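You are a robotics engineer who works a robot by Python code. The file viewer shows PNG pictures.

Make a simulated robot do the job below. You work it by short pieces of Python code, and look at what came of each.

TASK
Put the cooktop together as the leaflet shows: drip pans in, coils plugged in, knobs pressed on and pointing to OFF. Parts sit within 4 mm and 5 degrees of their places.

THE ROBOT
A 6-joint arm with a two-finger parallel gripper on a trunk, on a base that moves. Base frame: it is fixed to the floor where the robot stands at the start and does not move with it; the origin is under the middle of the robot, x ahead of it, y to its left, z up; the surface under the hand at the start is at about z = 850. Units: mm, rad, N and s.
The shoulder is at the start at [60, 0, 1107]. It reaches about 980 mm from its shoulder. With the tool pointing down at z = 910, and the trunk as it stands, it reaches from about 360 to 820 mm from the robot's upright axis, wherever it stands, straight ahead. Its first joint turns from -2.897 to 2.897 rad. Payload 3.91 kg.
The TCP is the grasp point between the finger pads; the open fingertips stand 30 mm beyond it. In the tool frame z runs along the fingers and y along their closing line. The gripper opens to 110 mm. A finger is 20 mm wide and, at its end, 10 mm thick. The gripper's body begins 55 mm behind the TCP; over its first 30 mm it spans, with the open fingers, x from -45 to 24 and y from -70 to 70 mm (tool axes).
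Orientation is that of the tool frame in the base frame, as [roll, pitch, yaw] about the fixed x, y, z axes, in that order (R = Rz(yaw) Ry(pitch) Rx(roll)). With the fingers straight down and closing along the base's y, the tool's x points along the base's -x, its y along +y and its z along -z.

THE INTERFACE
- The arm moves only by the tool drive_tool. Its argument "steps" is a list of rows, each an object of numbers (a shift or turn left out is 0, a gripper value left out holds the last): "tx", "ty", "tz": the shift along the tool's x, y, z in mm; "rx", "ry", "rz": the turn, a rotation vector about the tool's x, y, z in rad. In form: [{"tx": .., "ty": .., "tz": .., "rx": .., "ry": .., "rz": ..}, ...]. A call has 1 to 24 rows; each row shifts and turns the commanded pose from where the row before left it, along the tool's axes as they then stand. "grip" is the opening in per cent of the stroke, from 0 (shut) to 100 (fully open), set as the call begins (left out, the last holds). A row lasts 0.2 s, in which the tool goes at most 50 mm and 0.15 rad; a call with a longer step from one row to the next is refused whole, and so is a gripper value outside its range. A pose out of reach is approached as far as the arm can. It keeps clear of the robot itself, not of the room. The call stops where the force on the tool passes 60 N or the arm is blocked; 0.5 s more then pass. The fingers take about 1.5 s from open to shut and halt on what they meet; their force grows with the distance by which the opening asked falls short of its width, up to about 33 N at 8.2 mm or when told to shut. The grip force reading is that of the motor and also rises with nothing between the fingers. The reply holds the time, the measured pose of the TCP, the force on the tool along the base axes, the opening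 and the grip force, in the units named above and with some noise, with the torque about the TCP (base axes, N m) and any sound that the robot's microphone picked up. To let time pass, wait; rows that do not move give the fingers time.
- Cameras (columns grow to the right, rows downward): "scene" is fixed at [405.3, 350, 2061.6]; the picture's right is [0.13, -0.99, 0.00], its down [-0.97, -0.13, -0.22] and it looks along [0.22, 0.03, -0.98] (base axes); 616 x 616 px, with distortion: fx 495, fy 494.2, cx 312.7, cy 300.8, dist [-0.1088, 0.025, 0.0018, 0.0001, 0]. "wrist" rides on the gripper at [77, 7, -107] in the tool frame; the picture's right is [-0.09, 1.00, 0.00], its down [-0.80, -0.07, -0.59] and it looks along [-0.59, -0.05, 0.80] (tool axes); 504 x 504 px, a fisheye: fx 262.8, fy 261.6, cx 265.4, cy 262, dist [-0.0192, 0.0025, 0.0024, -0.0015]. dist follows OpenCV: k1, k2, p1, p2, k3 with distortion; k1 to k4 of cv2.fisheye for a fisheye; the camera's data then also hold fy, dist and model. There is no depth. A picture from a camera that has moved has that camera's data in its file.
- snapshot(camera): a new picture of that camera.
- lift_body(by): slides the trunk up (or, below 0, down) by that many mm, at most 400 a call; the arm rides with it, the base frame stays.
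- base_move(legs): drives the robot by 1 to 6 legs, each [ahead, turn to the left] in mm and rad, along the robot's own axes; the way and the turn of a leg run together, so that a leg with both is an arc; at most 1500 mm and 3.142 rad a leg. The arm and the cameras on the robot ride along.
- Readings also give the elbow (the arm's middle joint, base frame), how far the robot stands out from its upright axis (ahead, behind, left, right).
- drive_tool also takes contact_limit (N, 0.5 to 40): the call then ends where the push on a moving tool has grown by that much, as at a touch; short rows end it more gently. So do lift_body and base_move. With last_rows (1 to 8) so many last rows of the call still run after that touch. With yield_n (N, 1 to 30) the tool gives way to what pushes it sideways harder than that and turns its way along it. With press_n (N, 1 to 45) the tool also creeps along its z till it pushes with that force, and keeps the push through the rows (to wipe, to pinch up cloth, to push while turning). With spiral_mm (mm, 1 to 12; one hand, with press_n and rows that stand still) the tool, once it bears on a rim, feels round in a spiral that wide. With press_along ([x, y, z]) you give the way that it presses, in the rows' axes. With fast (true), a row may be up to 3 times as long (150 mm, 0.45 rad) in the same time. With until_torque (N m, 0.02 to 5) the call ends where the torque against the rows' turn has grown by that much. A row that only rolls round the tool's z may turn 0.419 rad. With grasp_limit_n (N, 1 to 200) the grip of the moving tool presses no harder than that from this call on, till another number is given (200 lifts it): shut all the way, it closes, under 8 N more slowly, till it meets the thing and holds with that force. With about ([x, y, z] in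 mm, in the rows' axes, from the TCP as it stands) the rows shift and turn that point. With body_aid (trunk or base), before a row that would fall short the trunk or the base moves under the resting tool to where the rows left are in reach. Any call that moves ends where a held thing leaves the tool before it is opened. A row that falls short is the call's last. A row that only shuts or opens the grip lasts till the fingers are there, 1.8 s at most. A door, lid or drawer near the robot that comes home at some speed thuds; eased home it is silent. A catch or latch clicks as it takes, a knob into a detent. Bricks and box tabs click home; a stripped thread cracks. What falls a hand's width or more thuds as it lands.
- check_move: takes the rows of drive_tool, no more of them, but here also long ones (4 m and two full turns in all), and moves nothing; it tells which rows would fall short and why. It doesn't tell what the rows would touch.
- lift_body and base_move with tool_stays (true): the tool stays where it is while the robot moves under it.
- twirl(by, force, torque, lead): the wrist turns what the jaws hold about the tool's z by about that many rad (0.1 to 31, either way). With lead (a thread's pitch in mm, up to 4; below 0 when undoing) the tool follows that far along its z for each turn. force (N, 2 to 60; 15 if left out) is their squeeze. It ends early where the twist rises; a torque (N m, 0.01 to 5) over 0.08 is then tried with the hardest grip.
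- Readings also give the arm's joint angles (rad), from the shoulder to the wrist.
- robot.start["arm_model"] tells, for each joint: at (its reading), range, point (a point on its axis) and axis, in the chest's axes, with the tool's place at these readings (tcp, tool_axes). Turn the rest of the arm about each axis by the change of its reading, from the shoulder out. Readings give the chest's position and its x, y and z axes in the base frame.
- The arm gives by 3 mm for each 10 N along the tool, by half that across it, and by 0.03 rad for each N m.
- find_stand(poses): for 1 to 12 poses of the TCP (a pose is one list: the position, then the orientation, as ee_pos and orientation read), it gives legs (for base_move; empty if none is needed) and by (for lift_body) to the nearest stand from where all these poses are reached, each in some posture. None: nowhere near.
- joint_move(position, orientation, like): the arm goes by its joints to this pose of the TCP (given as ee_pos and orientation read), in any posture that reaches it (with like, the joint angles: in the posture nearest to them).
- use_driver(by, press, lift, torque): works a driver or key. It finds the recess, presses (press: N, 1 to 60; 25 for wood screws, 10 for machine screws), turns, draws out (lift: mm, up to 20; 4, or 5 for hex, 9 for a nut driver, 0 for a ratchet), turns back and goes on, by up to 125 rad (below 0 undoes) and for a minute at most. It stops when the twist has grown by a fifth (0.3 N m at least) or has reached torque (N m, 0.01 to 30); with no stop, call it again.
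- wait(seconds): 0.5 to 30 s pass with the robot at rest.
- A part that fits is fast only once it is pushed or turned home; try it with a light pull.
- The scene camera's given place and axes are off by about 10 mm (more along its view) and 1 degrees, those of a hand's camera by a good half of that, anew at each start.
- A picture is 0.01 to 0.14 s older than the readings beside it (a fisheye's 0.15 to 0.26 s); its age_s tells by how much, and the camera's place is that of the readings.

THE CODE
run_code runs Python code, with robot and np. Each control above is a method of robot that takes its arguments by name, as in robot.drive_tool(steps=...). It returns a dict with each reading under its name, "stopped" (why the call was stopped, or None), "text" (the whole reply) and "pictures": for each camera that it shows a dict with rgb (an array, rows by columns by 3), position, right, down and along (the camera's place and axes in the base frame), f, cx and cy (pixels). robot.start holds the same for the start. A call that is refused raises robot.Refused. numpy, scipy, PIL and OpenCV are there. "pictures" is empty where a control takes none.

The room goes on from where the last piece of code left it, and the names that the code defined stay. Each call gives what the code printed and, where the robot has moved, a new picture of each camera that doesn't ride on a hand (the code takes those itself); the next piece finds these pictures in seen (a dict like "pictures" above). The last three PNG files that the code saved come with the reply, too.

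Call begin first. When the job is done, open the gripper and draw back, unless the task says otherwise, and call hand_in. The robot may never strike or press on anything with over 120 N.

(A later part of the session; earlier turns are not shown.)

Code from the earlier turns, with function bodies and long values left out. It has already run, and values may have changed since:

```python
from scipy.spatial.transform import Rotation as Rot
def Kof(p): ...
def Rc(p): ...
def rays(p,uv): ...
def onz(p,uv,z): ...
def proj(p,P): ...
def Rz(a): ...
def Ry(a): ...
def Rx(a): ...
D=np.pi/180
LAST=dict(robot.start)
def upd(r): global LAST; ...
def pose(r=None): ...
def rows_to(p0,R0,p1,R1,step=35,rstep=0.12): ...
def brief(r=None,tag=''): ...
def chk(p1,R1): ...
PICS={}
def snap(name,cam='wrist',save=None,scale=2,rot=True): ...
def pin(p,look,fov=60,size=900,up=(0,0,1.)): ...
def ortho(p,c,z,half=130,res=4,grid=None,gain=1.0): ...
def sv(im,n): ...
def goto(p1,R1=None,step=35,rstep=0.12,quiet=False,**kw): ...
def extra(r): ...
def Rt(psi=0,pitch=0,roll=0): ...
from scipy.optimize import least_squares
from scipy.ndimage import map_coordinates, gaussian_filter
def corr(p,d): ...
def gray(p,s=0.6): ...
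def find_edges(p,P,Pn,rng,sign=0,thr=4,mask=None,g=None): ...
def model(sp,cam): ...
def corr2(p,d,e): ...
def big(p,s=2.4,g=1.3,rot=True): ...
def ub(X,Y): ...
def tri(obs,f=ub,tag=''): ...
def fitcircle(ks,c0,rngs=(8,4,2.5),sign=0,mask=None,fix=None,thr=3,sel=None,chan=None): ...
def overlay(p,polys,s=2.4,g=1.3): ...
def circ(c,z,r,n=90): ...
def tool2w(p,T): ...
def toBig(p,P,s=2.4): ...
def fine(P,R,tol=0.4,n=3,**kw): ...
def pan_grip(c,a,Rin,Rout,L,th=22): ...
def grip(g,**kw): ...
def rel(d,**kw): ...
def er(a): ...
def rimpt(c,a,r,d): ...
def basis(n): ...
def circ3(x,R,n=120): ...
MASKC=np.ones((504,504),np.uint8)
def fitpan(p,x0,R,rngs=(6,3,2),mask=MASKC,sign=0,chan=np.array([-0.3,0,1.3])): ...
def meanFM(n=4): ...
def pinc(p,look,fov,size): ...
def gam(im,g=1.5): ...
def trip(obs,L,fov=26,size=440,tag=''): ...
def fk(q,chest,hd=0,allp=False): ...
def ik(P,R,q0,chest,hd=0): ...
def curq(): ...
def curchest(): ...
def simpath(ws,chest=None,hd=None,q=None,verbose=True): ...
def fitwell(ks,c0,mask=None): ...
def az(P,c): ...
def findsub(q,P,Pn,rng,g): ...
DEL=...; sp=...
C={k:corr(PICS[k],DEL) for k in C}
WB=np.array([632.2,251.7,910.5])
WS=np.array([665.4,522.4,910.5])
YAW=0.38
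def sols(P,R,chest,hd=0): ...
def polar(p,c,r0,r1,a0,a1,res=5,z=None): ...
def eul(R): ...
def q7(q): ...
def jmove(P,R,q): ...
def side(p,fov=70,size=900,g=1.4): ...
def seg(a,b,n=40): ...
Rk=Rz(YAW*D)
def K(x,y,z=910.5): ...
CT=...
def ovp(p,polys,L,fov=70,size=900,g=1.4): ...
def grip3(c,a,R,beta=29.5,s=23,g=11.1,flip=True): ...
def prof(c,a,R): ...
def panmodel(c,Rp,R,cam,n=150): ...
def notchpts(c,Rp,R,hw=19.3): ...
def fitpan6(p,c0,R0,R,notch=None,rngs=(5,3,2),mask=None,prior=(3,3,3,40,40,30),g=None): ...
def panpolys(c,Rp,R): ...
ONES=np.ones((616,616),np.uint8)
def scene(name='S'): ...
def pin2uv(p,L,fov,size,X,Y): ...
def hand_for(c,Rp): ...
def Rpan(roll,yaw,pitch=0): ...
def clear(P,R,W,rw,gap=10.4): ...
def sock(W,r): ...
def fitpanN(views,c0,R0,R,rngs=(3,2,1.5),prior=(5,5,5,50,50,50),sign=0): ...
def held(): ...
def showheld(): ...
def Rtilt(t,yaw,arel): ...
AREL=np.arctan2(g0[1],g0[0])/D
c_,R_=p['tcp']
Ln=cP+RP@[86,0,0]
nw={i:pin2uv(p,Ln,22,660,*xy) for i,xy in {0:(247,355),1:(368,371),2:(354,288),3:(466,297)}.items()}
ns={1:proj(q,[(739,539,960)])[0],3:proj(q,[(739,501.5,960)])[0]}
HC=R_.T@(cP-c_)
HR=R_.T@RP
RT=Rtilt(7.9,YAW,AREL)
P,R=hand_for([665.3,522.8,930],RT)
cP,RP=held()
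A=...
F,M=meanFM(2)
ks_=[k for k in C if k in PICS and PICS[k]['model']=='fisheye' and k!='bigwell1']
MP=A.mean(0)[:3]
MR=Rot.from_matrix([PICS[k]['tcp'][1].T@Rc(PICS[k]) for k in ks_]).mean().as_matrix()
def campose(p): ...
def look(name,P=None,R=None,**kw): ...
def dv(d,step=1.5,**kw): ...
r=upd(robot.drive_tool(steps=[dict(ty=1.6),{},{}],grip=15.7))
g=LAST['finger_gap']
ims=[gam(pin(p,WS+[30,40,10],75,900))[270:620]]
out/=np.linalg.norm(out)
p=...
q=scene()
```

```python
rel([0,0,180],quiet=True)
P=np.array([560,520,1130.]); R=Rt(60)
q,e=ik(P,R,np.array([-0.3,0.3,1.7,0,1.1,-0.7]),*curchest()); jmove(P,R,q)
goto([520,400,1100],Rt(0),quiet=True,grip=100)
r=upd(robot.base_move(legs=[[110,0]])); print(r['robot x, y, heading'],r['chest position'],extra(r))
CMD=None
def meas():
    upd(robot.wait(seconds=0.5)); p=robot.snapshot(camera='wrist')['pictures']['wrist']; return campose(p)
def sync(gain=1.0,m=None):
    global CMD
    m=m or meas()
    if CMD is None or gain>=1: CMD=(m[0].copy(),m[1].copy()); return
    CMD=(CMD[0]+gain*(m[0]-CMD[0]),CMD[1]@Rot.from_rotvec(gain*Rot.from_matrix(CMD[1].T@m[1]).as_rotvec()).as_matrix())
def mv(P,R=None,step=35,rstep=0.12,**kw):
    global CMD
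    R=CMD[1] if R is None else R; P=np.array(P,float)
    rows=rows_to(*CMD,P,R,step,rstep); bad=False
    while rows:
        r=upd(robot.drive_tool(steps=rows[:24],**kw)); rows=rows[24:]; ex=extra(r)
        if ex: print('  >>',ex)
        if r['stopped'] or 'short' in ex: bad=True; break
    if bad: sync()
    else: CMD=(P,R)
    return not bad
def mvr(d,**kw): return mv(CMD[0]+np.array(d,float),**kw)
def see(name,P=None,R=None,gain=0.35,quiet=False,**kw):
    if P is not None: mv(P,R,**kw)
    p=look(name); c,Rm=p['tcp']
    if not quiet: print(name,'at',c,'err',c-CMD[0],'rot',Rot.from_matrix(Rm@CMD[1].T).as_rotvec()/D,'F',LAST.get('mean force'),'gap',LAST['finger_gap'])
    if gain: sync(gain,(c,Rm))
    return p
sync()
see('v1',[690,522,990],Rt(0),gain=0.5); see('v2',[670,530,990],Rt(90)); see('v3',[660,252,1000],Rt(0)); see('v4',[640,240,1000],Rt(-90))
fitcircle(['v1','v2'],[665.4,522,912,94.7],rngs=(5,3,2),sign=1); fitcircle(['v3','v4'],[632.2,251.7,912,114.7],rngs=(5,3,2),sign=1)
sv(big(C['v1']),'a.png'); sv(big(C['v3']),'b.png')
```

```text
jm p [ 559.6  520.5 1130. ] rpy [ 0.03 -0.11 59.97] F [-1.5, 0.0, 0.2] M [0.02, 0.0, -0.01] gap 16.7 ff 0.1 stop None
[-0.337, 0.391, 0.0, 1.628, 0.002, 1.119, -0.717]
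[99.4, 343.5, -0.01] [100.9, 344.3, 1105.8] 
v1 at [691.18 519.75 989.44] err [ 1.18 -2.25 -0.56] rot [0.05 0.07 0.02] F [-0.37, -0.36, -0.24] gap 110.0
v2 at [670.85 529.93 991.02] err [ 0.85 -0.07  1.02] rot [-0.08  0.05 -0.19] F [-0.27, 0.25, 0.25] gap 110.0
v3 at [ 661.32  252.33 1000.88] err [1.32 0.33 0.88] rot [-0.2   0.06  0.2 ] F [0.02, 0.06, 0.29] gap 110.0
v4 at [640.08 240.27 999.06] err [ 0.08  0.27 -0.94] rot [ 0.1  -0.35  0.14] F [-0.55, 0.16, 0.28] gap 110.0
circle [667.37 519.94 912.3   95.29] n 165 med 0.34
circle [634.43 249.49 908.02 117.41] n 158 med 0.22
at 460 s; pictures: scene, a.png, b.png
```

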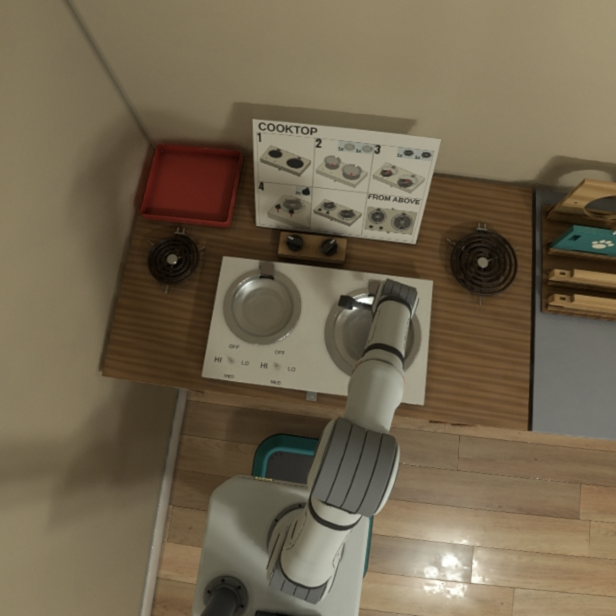

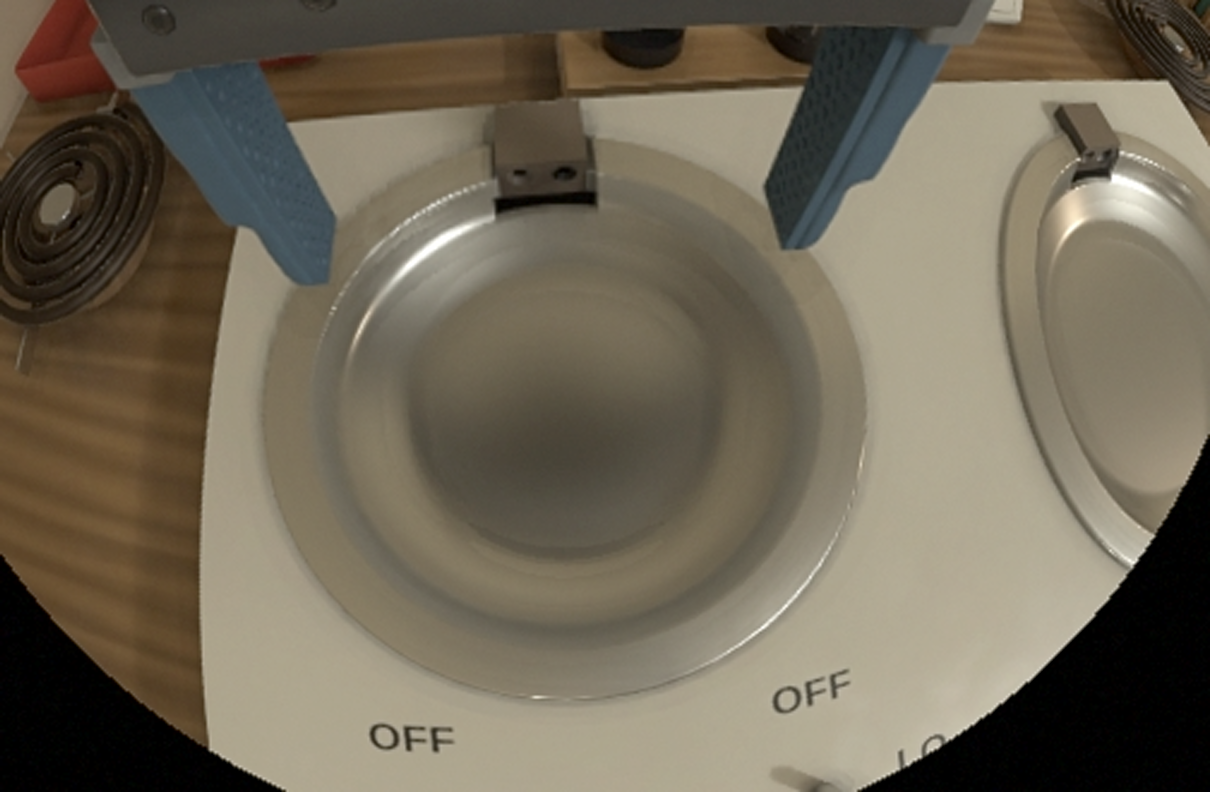

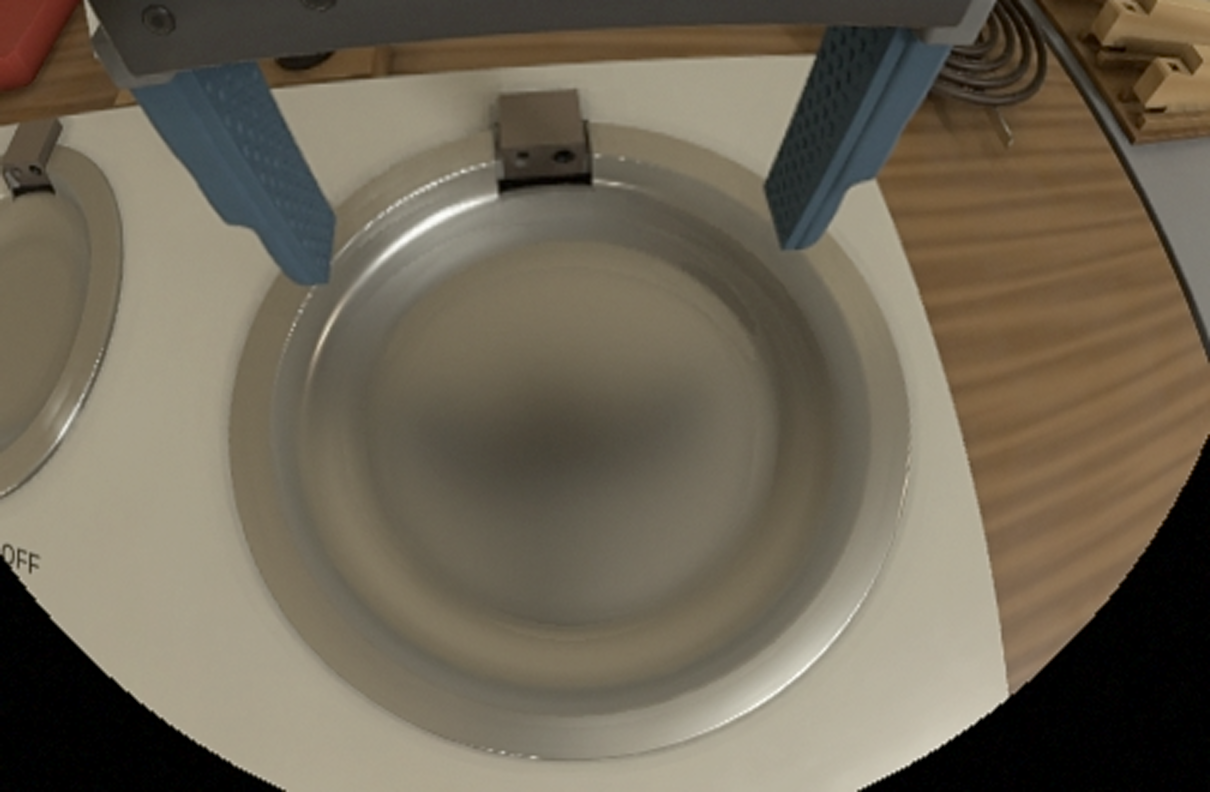

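```python
def sockedges(W,r):
    T=np.array([(r-0.9,16,7),(r+27,16,7),(r+27,-16,7),(r-0.9,-16,7)]); V=W+T@Rk.T
    return [seg(V[i],V[(i+1)%4],12) for i in range(4)]
def holes(W,r):
    a=np.arange(12)*np.pi/6
    return [W+np.stack([np.full(12,r-1.0),y+4.2*np.cos(a),4.2*np.sin(a)],1)@Rk.T for y in (8,-8)]
def edgeoff(p,mask=None):
    "xy offset of the cooktop outline as seen, against the model"
    ob=[]
    for rng in (4,):
        for j,(P,Pn,val) in enumerate(model(sp,p['position'])):
            if j<2: continue
            ok,X,nn=find_edges(p,P,Pn,rng,1,8,mask); ob.append((P,ok&val,X,nn))
    f=least_squares(lambda d:np.concatenate([((proj(p,P+d)-X)*nn).sum(1)[ok] for P,ok,X,nn in ob]+[d/np.array([5,5,.3])]),np.zeros(3),loss='soft_l1',f_scale=.4)
    return f.x,[int(o[1].sum()) for o in ob]
for k in ('w1','v1','v2','v3','v4'): print(k,edgeoff(C[k]))
sv(np.hstack([ovp(C['v1'],sockedges(WS,81)+holes(WS,81)+[circ(WS,912,94.7,180),CT[2]],[745,523,912],30,660),ovp(C['v3'],sockedges(WB,101)+holes(WB,101)+[circ(WB,912,114.7,180),CT[2]],[732,252,912],30,660)]),'a.png')
```

```text
w1 (array([-0.47, -0.37, -0.  ]), [0, 5, 34, 0])
v1 (array([ 0.66, -2.26,  0.03]), [0, 39, 5, 30])
v2 (array([ 1.41, -1.41,  0.7 ]), [18, 18, 0, 37])
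v3 (array([ 0.59, -0.26,  0.  ]), [0, 30, 34, 0])
v4 (array([ 0.04,  0.6 , -0.18]), [20, 19, 31, 0])
at 460 s; pictures: a.png
```

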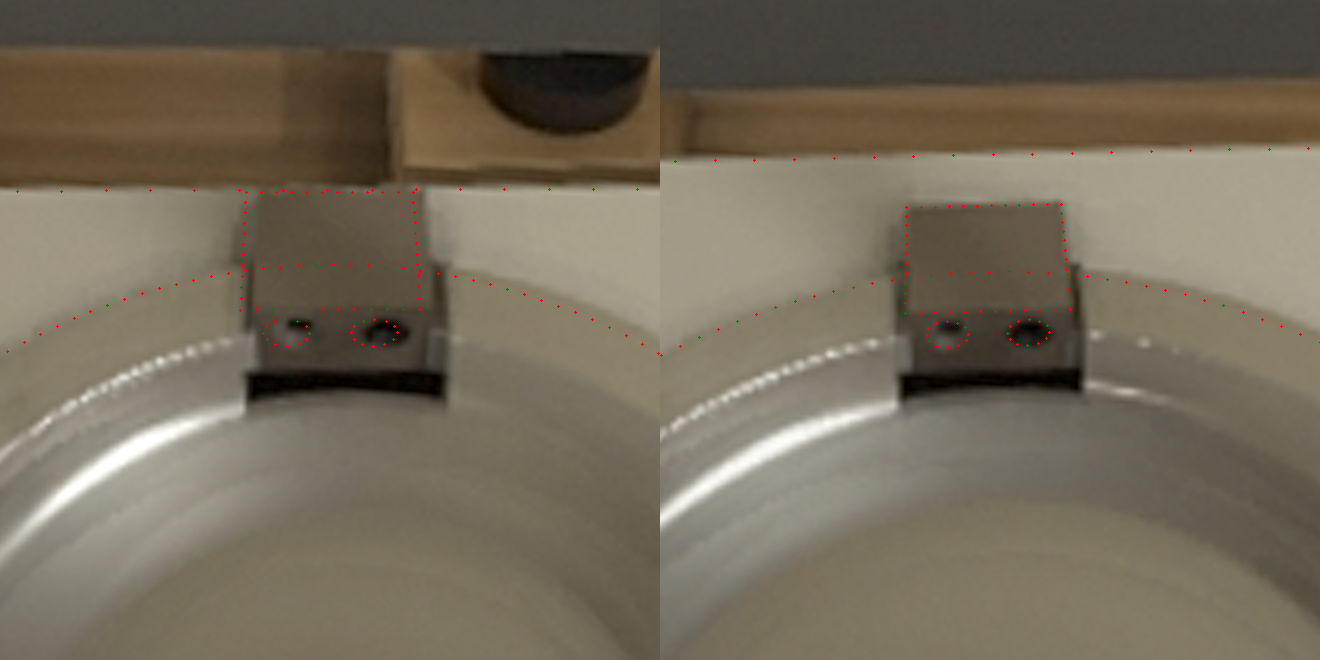

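```python
def withpose(name,c,R):
    p=dict(PICS[name]); p['position']=c+R@MP; Rm=R@MR; p['right'],p['down'],p['along']=Rm[:,0],Rm[:,1],Rm[:,2]; p['tcp']=(c.copy(),R.copy())
    C[name]=corr(p,DEL); return C[name]
def see(name,P=None,R=None,gain=0.3,quiet=False,**kw):
    if P is not None: mv(P,R,**kw)
    p=look(name); c,Rm=p['tcp']
    if not quiet: print(name,'at',c,'err',c-CMD[0],'rot',Rot.from_matrix(Rm@CMD[1].T).as_rotvec()/D,'F',LAST.get('mean force'),'gap',LAST['finger_gap'])
    if gain: sync(gain,(c,Rm)); return withpose(name,*CMD)
    return p
mv([780,20,1000],Rt(-60))
see('k1',[850,0,950],Rt(-90)); see('k2',[845,-25,945],Rt(-150)); mv([830,-10,980],Rt(-60)); see('k3',[858,-30,940],Rt(-23)); see('k4',[840,-5,945],Rt(60)); see('k5',[835,0,945],Rt(125))
print(LAST['joint angles'])
KS=['k1','k2','k3','k4','k5']
cap=fitcircle(KS,[857,-11,884,13],rngs=(4,2,1.5),sign=-1,thr=6)
sv(np.vstack([np.hstack([ortho(C[k],cap,880.5,44,5,10,1.7) for k in ks]) for ks in (KS[:3],KS[3:]+KS[:1])]),'a.png')
sv(ortho(C['k2'],cap,880.5,125,4.8,20,1.6),'b.png')
```

```text
k1 at [850.13   0.3  949.81] err [ 0.13  0.3  -0.19] rot [0.18 0.19 0.26] F [-0.26, -0.27, -0.35] gap 110.0
  >> out of reach, approached as far as the arm can: row 5 (row 5: the arm is stretched; short by 3.0 mm and 0.052 rad)
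k2 at [845.72 -11.3  946.01] err [-0.01  0.01 -0.1 ] rot [0.01 0.01 0.  ] F [-0.26, 0.07, 0.17] gap 110.0
  >> out of reach, approached as far as the arm can: row 4 (row 4: the arm is stretched; short by 10.0 mm and 0.105 rad)
k3 at [842.08 -18.25 960.44] err [-0.01 -0.01  0.2 ] rot [-0.    0.   -0.01] F [-0.06, -0.01, -0.46] gap 110.0
k4 at [839.66  -4.77 944.86] err [-0.34  0.23 -0.14] rot [-0.12  0.19 -0.03] F [-0.11, 0.12, -0.48] gap 110.0
k5 at [835.2   -0.63 947.08] err [ 0.2  -0.63  2.08] rot [-0.24  0.19 -0.17] F [-0.07, -0.03, 0.24] gap 110.0
[0.464, 1.281, 0.0, 0.585, -0.003, 1.276, -2.648]
circle [856.57 -10.55 884.96  12.87] n 579 med 0.26
at 479 s; pictures: scene, a.png, b.png
```

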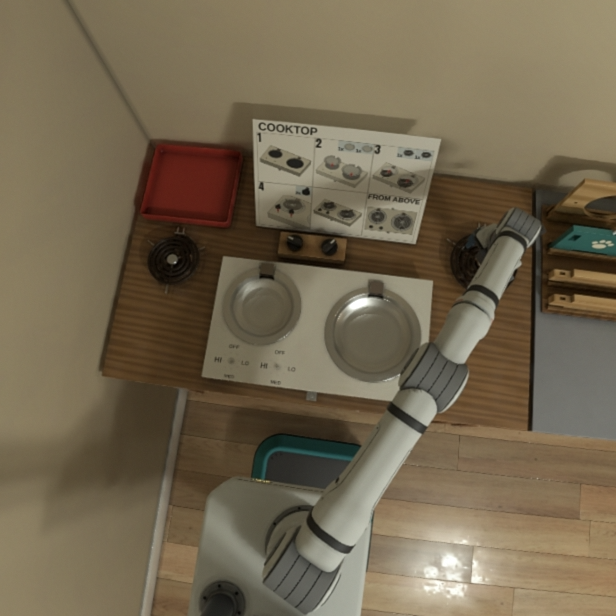

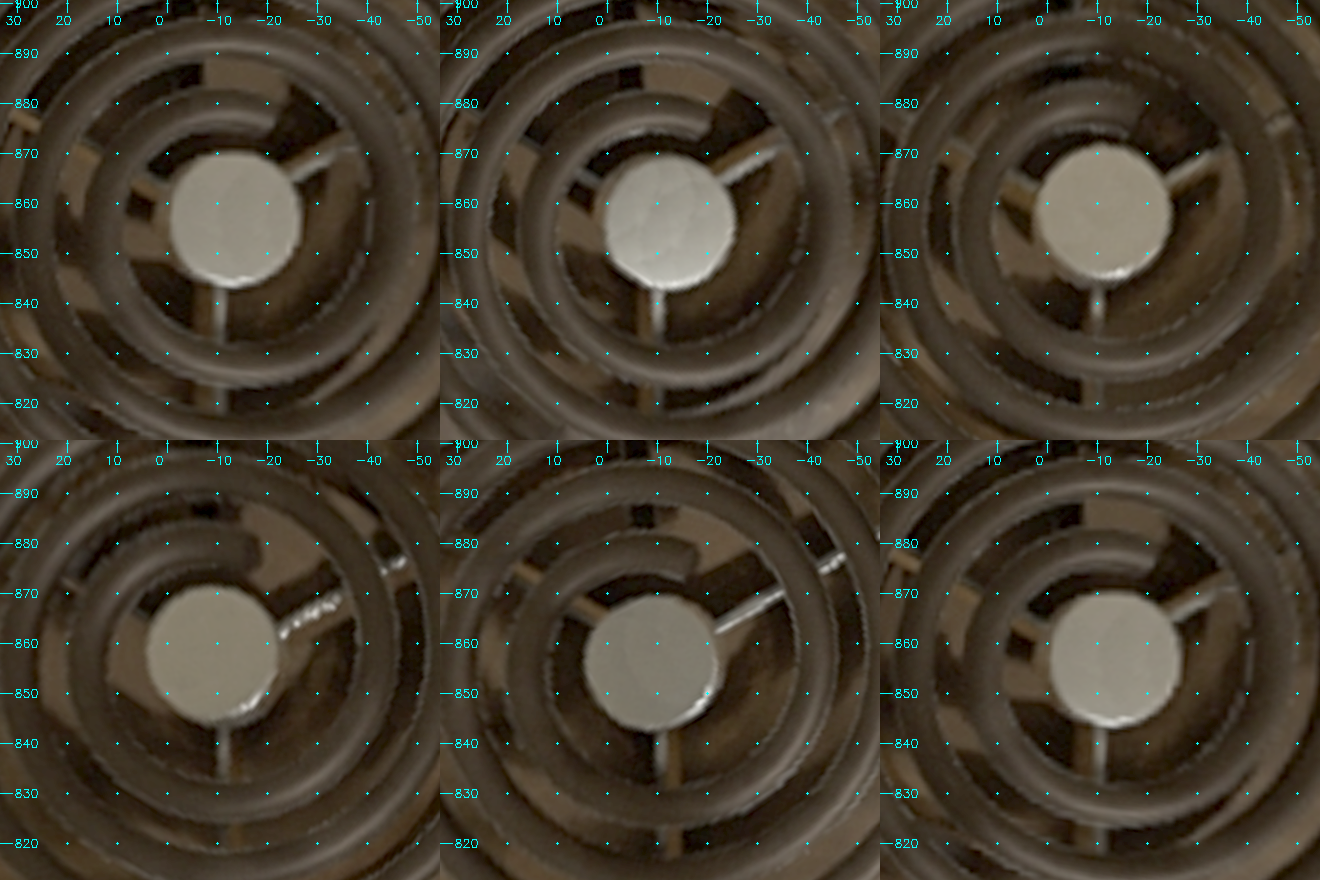

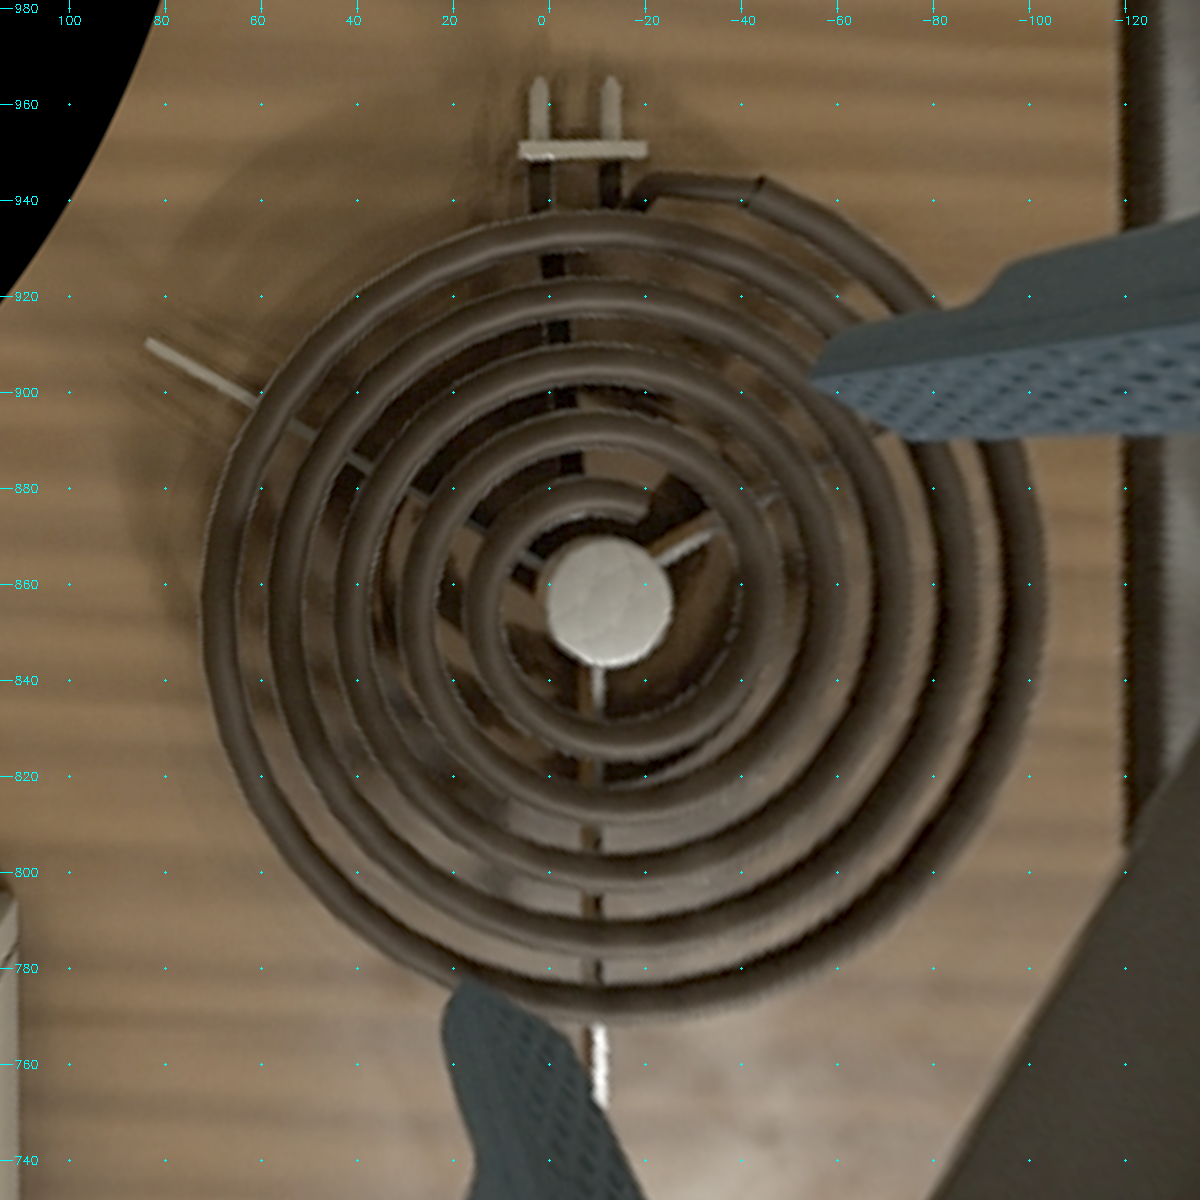

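```python
mv([780,20,1020],Rt(60)); mv([560,300,1180],Rt(0))
r=upd(robot.base_move(legs=[[-50,0],[0,-np.pi/2+0.01],[290,0],[0,np.pi/2],[55,0]])); print(r['robot x, y, heading'],r['chest position'],extra(r)); brief()
sync(); print(CMD[0])
```

```text
[113.0, 50.9, 0.026] [109.9, 50.4, 1127.1] 
 p [ 573.1   19.  1178.8] rpy [ 0.03 -0.17  1.64] F [0.9, -0.3, -0.3] M [0.0, -0.01, 0.01] gap 110.0 ff 0.0 stop None
[ 570.4    19.77 1177.6 ]
at 497 s; pictures: scene
```

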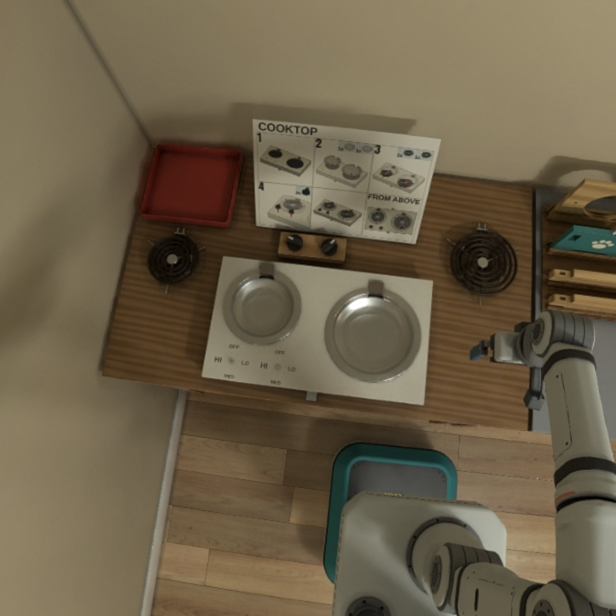

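```python
def spiral(T,par,cam,ph):
    c,R=T; r0,k,rho=par
    r=r0+k*ph/360; u=np.stack([np.cos(ph*D),np.sin(ph*D),0*ph],1); t=np.stack([-np.sin(ph*D),np.cos(ph*D),0*ph],1)
    P=(r[:,None]*u)@R.T+c; t=t@R.T; u=u@R.T
    n=np.cross(t,P-cam); n/=np.linalg.norm(n,axis=1,keepdims=True); n*=np.sign((n*u).sum(1))[:,None]
    return [(P+rho*n,n),(P-rho*n,-n)]
def chroma(p): 
    im=p['rgb'].astype(float); return gaussian_filter(im@np.array([1.2,0.2,-0.8]),0.6)
def fitspiral(ks,c0,yaw0,par,ph,free=(0,1,2,3,4,6,7,8),rngs=(2.5,1.5,1.5),mask=None,gfun=chroma,thr=2.5):
    x0=np.r_[c0,0,0,yaw0,par].astype(float); free=list(free); gs={k:gfun(C[k]) for k in ks}
    def un(v):
        x=x0.copy(); x[free]=v; return (x[:3],Rot.from_euler('xyz',x[3:6]*D).as_matrix()),x[6:],x
    v=x0[free]
    for rng in rngs:
        T,pr,_=un(v); ob={k:[find_edges(C[k],P,P+n,rng,1,thr,mask,gs[k]) for P,n in spiral(T,pr,C[k]['position'],ph)] for k in ks}
        def r(v):
            T,pr,_=un(v)
            return np.concatenate([((proj(C[k],P)-X)*nn).sum(1)[ok] for k in ks for (P,n),(ok,X,nn) in zip(spiral(T,pr,C[k]['position'],ph),ob[k])])
        f=least_squares(r,v,loss='cauchy',f_scale=0.5); v=f.x
    print(un(v)[2],len(f.fun),np.median(np.abs(f.fun)).round(2)); return un(v)[2]
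ph=np.arange(200,1760,6.)
xs=fitspiral(['k1','k2','k4','k5'],[856.6,-10.6,880.5],0,[21.4,13.4,3.8],ph)
def spolys(T,par,cam,ph): return [P for P,n in spiral(T,par,cam,ph)]
T=(xs[:3],Rot.from_euler('xyz',xs[3:6]*D).as_matrix())
sv(overlay(C['k1'],spolys(T,xs[6:],C['k1']['position'],np.arange(-20,1770,8.))),'a.png')
L=[962,-11,868]
sv(gam(np.vstack([np.hstack([pin(C[k],L,26,440) for k in ('k1','k2','k5')]),np.hstack([pin(C[k],[748,-11,875],26,440) for k in ('k1','k4','k5')])])),'b.png')
```

```text
[856.5  -10.7  883.35   0.34  -0.15   0.    21.68  13.58   3.62] 1300 0.29
at 497 s; pictures: a.png, b.png
```

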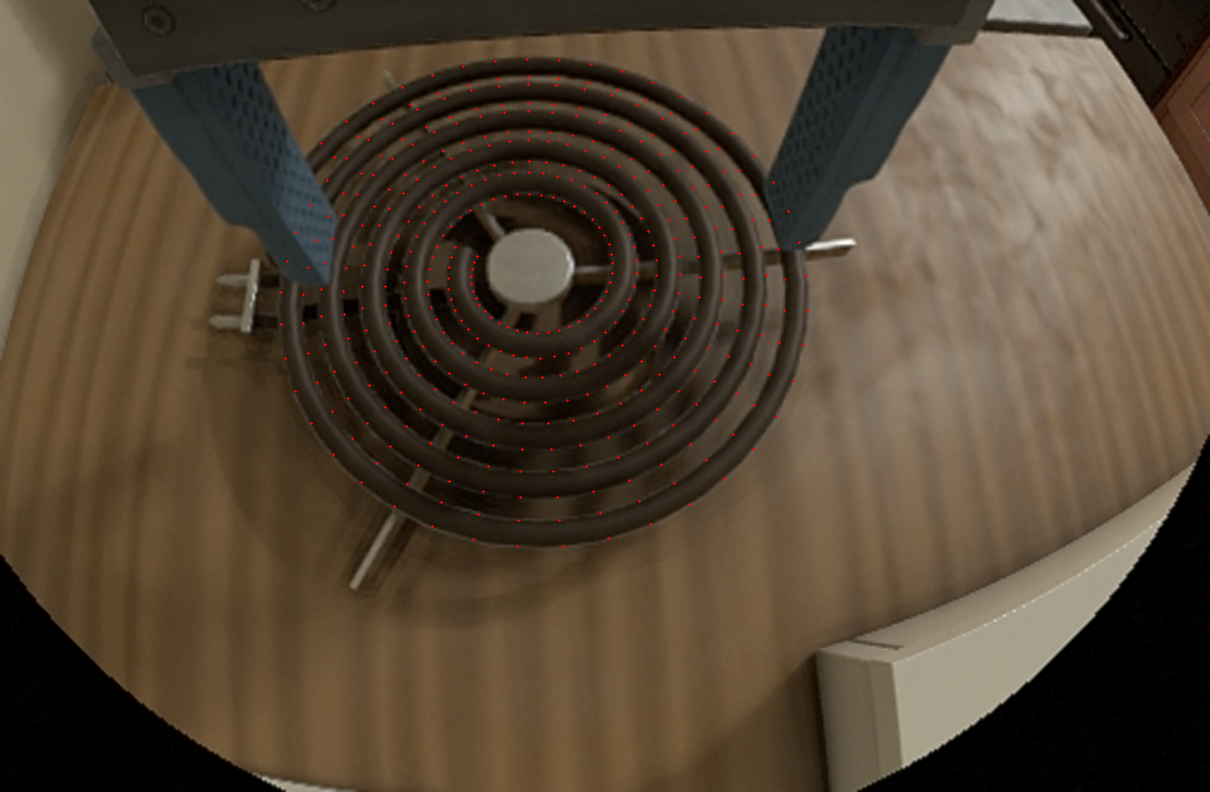

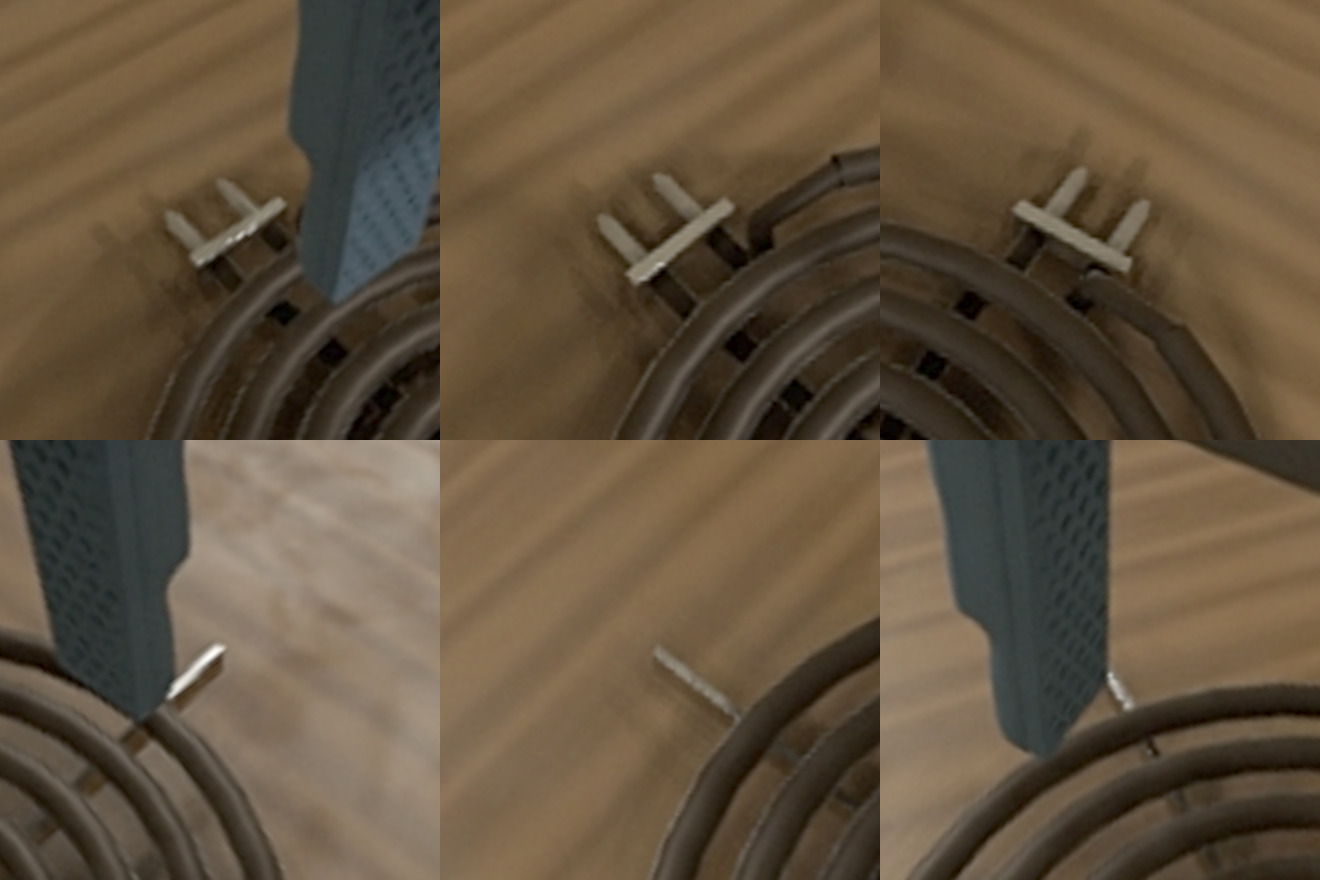

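```python
pL=trip(dict(k1=(166,212),k2=(599,215),k5=(1084,168)),L,tag='L'); pR=trip(dict(k1=(219,181),k2=(655,174),k5=(1146,200)),L,tag='R')
lf=trip(dict(k1=(222,647),k4=(655,649),k5=(1110,673)),[748,-11,875],tag='leg')
m=(pL+pR)/2; print(m-xs[:3],az(m,xs),az(lf,xs),az(xs,lf))
def coilgrip(c,yaw,phi,opening,depth):
    e=er(phi+yaw); t=er(phi+yaw+90)
    return np.array(c[:3])+2.16*t+(24.15+opening/2+0.9)*e+[0,0,30-depth],Rt(phi+yaw-90)
cB=np.array([856.5,-10.7,883.35]); yB=0.0
Pg,Rg=coilgrip(cB,yB,243,66.5,7); print(Pg)
mv([720,-20,1080],Rt(80),grip=60.4); see('x')
see('x',Pg+[0,0,60],Rg); print(LAST['joint angles'])
p=see('m1',Pg+[0,0,14],Rg,step=10)
c1=fitcircle(['m1'],[*cB[:2],884.9,12.9],rngs=(4,2,1.5),sign=-1,thr=6,fix={2:884.9},mask=np.ones((504,504),np.uint8))
def fingers(p,gap,dz=0,y0=-0.9):
    c,R=p['tcp']; out=[]
    for s in (1,-1):
        V=np.array([(10,y0+s*gap/2,30+dz),(10,y0+s*(gap/2+10),30+dz),(-10,y0+s*(gap/2+10),30+dz),(-10,y0+s*gap/2,30+dz)])@R.T+c
        out+=[seg(V[i],V[(i+1)%4],8) for i in range(4)]
    return out
g=LAST['finger_gap']
sv(ovp(p,fingers(p,g)+[circ(cB,884.9,12.9,30)]+spolys((cB,Rz(yB*D)),xs[6:],p['position'],np.arange(0,1770,8.)),CMD[0]-[0,0,32],60,1200,1.7),'a.png')
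```

```text
L [970.82  -1.42 869.43] res [0.27 0.18 0.19]
R [970.73 -17.46 869.49] res [0.31 0.3  0.1 ]
leg [748.   -10.63 875.79] res [2.67 1.9  4.31]
[114.27   1.26 -13.89] 0.6310826000182277 179.96515168057056 -0.03484831942946549
[831.96 -63.63 906.35]
x at [ 720.93  -21.07 1081.44] err [ 0.93 -1.07  1.44] rot [0.14 0.21 0.02] F [-0.06, -0.04, -0.06] gap 66.5
x at [832.03 -63.43 966.9 ] err [0.07 0.2  0.55] rot [-0.14  0.23  0.03] F [-0.07, -0.15, 0.01] gap 66.5
[0.194, 0.901, 0.0, 1.213, -0.002, 1.031, -2.841]
m1 at [832.03 -63.4  919.81] err [ 0.07  0.23 -0.54] rot [ 0.11 -0.27  0.07] F [-0.07, 0.25, 0.27] gap 66.5
circle [856.32  -9.85 884.9   12.35] n 72 med 0.24
at 506 s; pictures: scene, a.png
```

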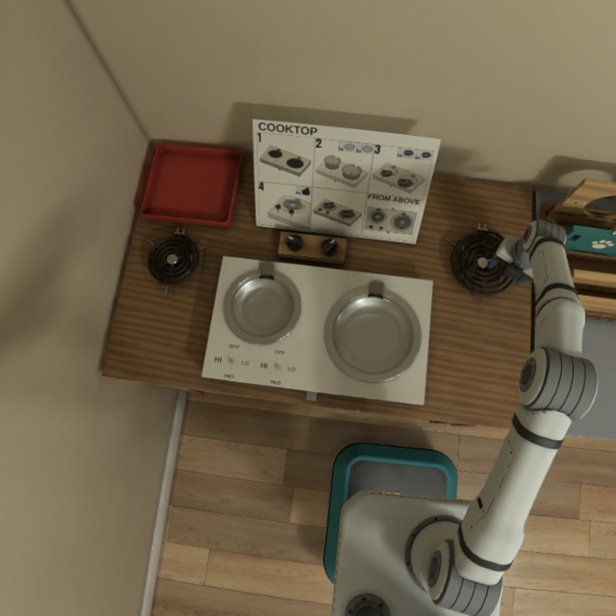

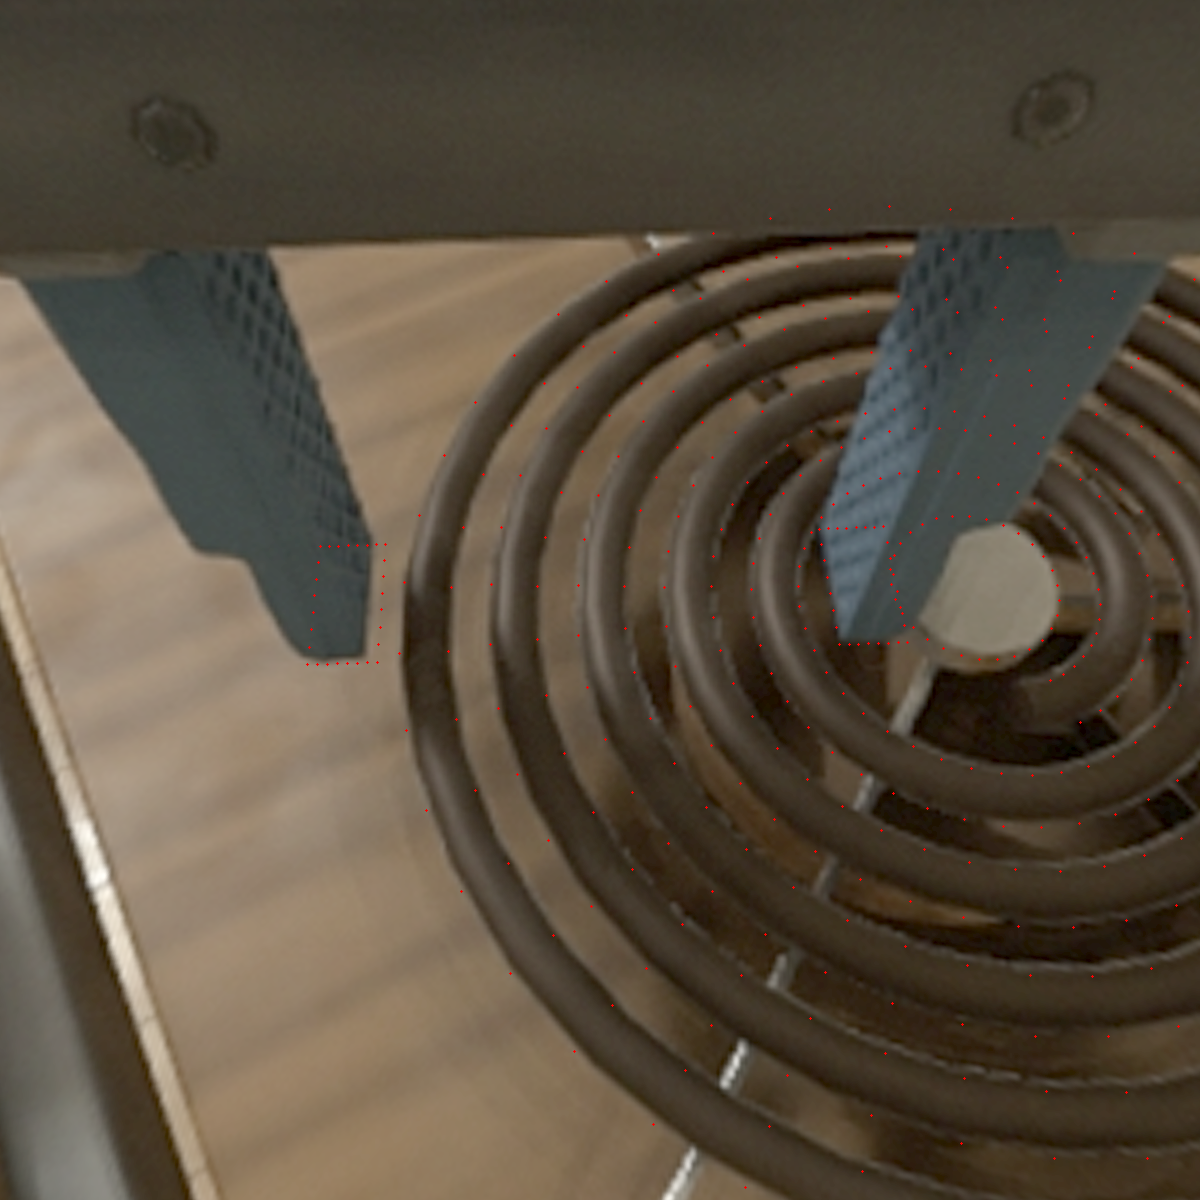

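```python
Pg=Pg-0.3*Rg[:,1]
ok=mv(Pg,Rg,step=1.0,contact_limit=3)
p=see('m2',gain=0); print(ok,Pg)
im1=gam(pin(p,CMD[0]-[0,0,28],60,660),1.7)
if ok:
    grip(0,grasp_limit_n=4)
p=see('m3',gain=0)
sv(np.hstack([im1,gam(pin(p,CMD[0]-[0,0,28],60,660),1.7)]),'a.png')
```

```text
>> stopped in row 7: the force on the tool changed by as much as was asked; the commanded pose now lies on the row's line, as far along as the tool got
m2 at [831.52 -64.66 916.91] err [0. 0. 0.] rot [ 0.  0. -0.] F [-0.05, 0.0, 0.93] gap 66.5
False [832.09 -63.36 906.35]
m3 at [831.52 -64.66 916.91] err [0. 0. 0.] rot [ 0.  0. -0.] F [-0.01, 0.11, 0.97] gap 66.5
at 509 s; pictures: scene, a.png
```

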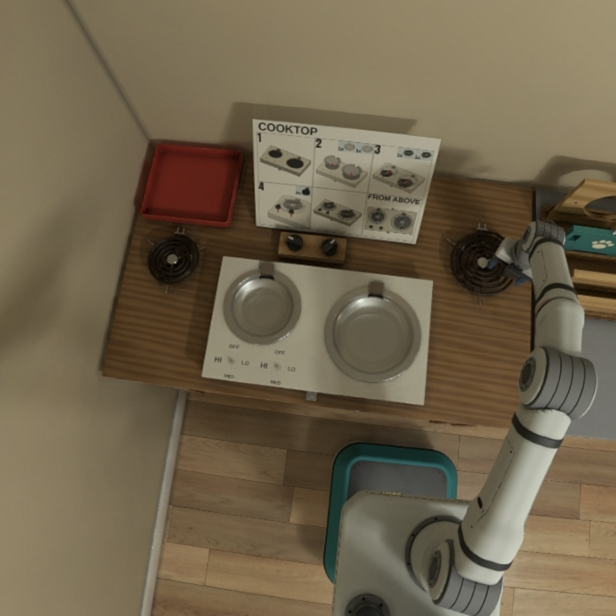

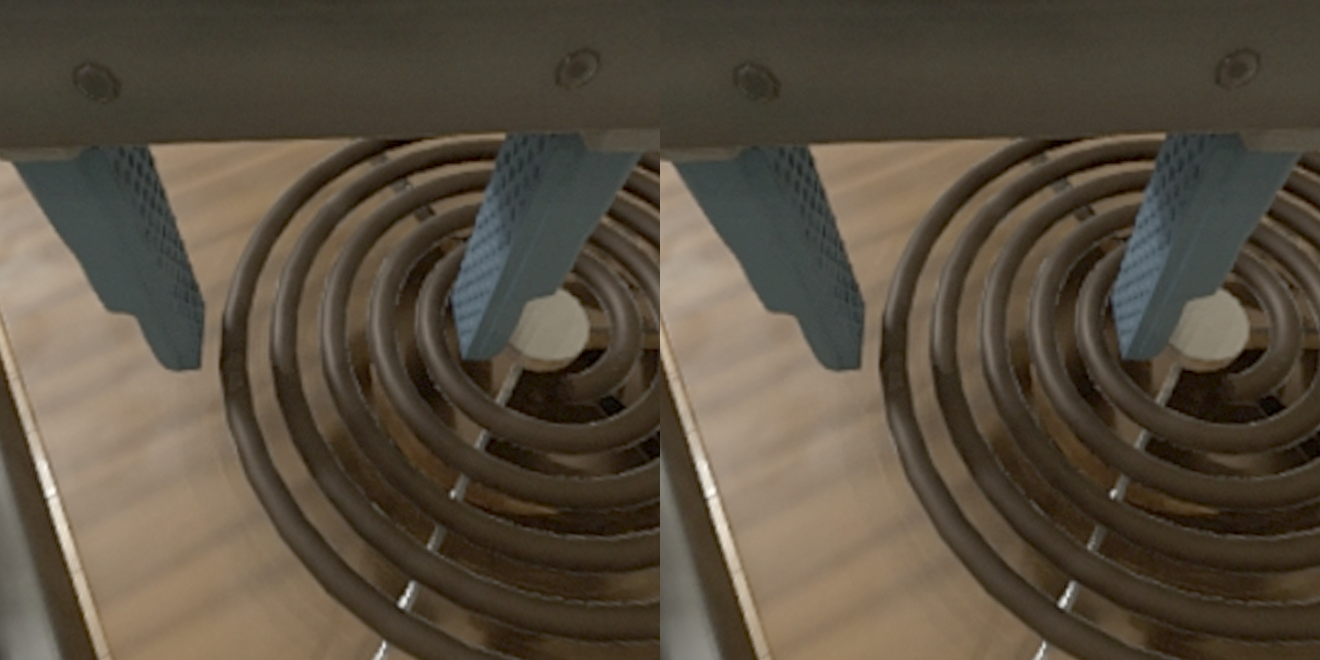

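```python
def probe(P,R,zmin,lim=3,step=0.7):
    mv(P,R,step=4); 
    p=see('pz',quiet=True,gain=0.4)
    top=CMD[0].copy()
    ok=mv([*CMD[0][:2],zmin],R,step=step,contact_limit=lim)
    F,M=meanFM(3); m=meas()
    print('at',top,'ok',ok,'z',m[0][2],LAST['ee_pos'][2],'F',F,'Mtool',R.T@M*1000)
    return ok
for off in (1.3,2.6,-1.3):
    mvr([0,0,4],step=2)
    if probe(Pg+off*Rg[:,1]+[0,0,13],Rg,Pg[2]): break
p=see('m4',gain=0); sv(gam(pin(p,CMD[0]-[0,0,28],60,900),1.7),'a.png')
```

```text
>> stopped in row 6: the force on the tool changed by as much as was asked; the commanded pose now lies on the row's line, as far along as the tool got
at [832.55 -63.92 919.05] ok False z 917.3773449453236 917.2 F [-0.36 -0.18  1.15] Mtool [ 29.64 -22.59 -10.  ]
  >> stopped in row 5: the force on the tool changed by as much as was asked; the commanded pose now lies on the row's line, as far along as the tool got
at [831.11 -65.39 919.05] ok False z 917.6508140536257 917.2 F [-0.32  0.06  1.15] Mtool [ 34.01 -36.04 -13.33]
  >> stopped in row 6: the force on the tool changed by as much as was asked; the commanded pose now lies on the row's line, as far along as the tool got
at [833.06 -61.26 918.8 ] ok False z 917.3958298582527 918.1 F [-0.08 -0.03  0.96] Mtool [-35.98 -26.56  16.67]
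m4 at [833.33 -59.8  917.39] err [ 0.01 -0.1  -0.01] rot [ 0.   -0.01  0.  ] F [-0.12, 0.04, 0.97] gap 66.5
at 528 s; pictures: scene, a.png
```

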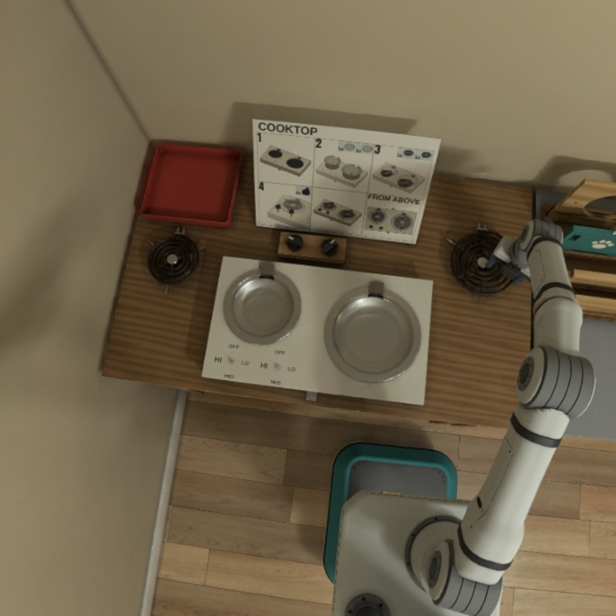

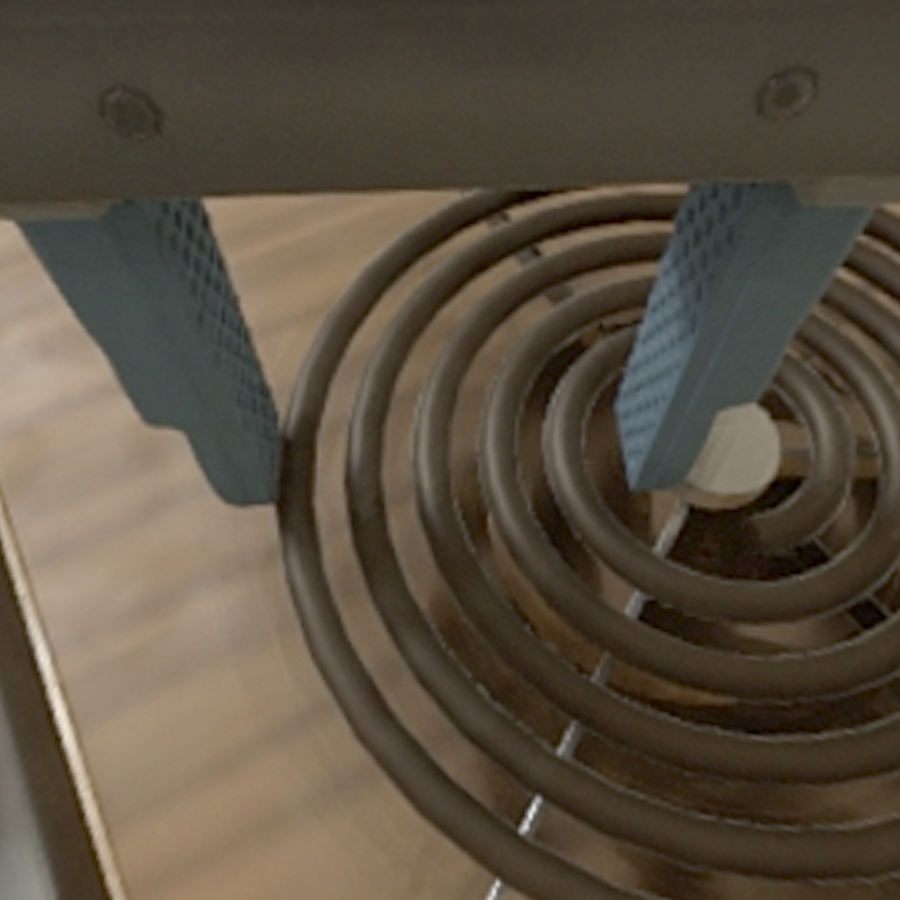

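```python
mvr([0,0,40],step=10); mv([780,-11,990],Rt(70),grip=12); mv([755,-11,960],Rt(0))
see('x'); 
Pg=np.array([755.0,-10.65+0.5,869.6+30]); Rg=Rt(0)
p=see('n0',Pg+[0,0,22],Rg,step=10)
ok=mv(Pg,Rg,step=1.5,contact_limit=3)
p=see('n1',gain=0); im1=gam(pin(p,CMD[0]-[0,0,25],50,660),1.6)
if ok:
    grip(0,grasp_limit_n=200)
p=see('n2',gain=0); sv(np.hstack([im1,gam(pin(p,CMD[0]-[0,0,25],50,660),1.6)]),'a.png')
print(meanFM())
```

```text
x at [756.13  -9.98 959.26] err [ 1.13  1.02 -0.74] rot [-0.01  0.2   0.01] F [0.33, -0.35, -0.09] gap 12.8
n0 at [755.57  -9.88 923.09] err [0.57 0.27 1.49] rot [0.04 0.18 0.01] F [-0.21, 0.16, -0.07] gap 12.8
  >> stopped in row 6: the force on the tool changed by as much as was asked; the commanded pose now lies on the row's line, as far along as the tool got
n1 at [756.37 -10.79 917.3 ] err [-0.05 -0.09 -0.04] rot [ 0.01  0.03 -0.  ] F [0.52, 0.32, 1.03] gap 12.8
n2 at [756.37 -10.71 917.3 ] err [-0.05 -0.   -0.04] rot [ 0.    0.03 -0.  ] F [0.48, -0.44, 0.88] gap 12.8
(array([0.46, 0.09, 0.94]), array([ 0.01, -0.01,  0.01]))
at 542 s; pictures: scene, a.png
```

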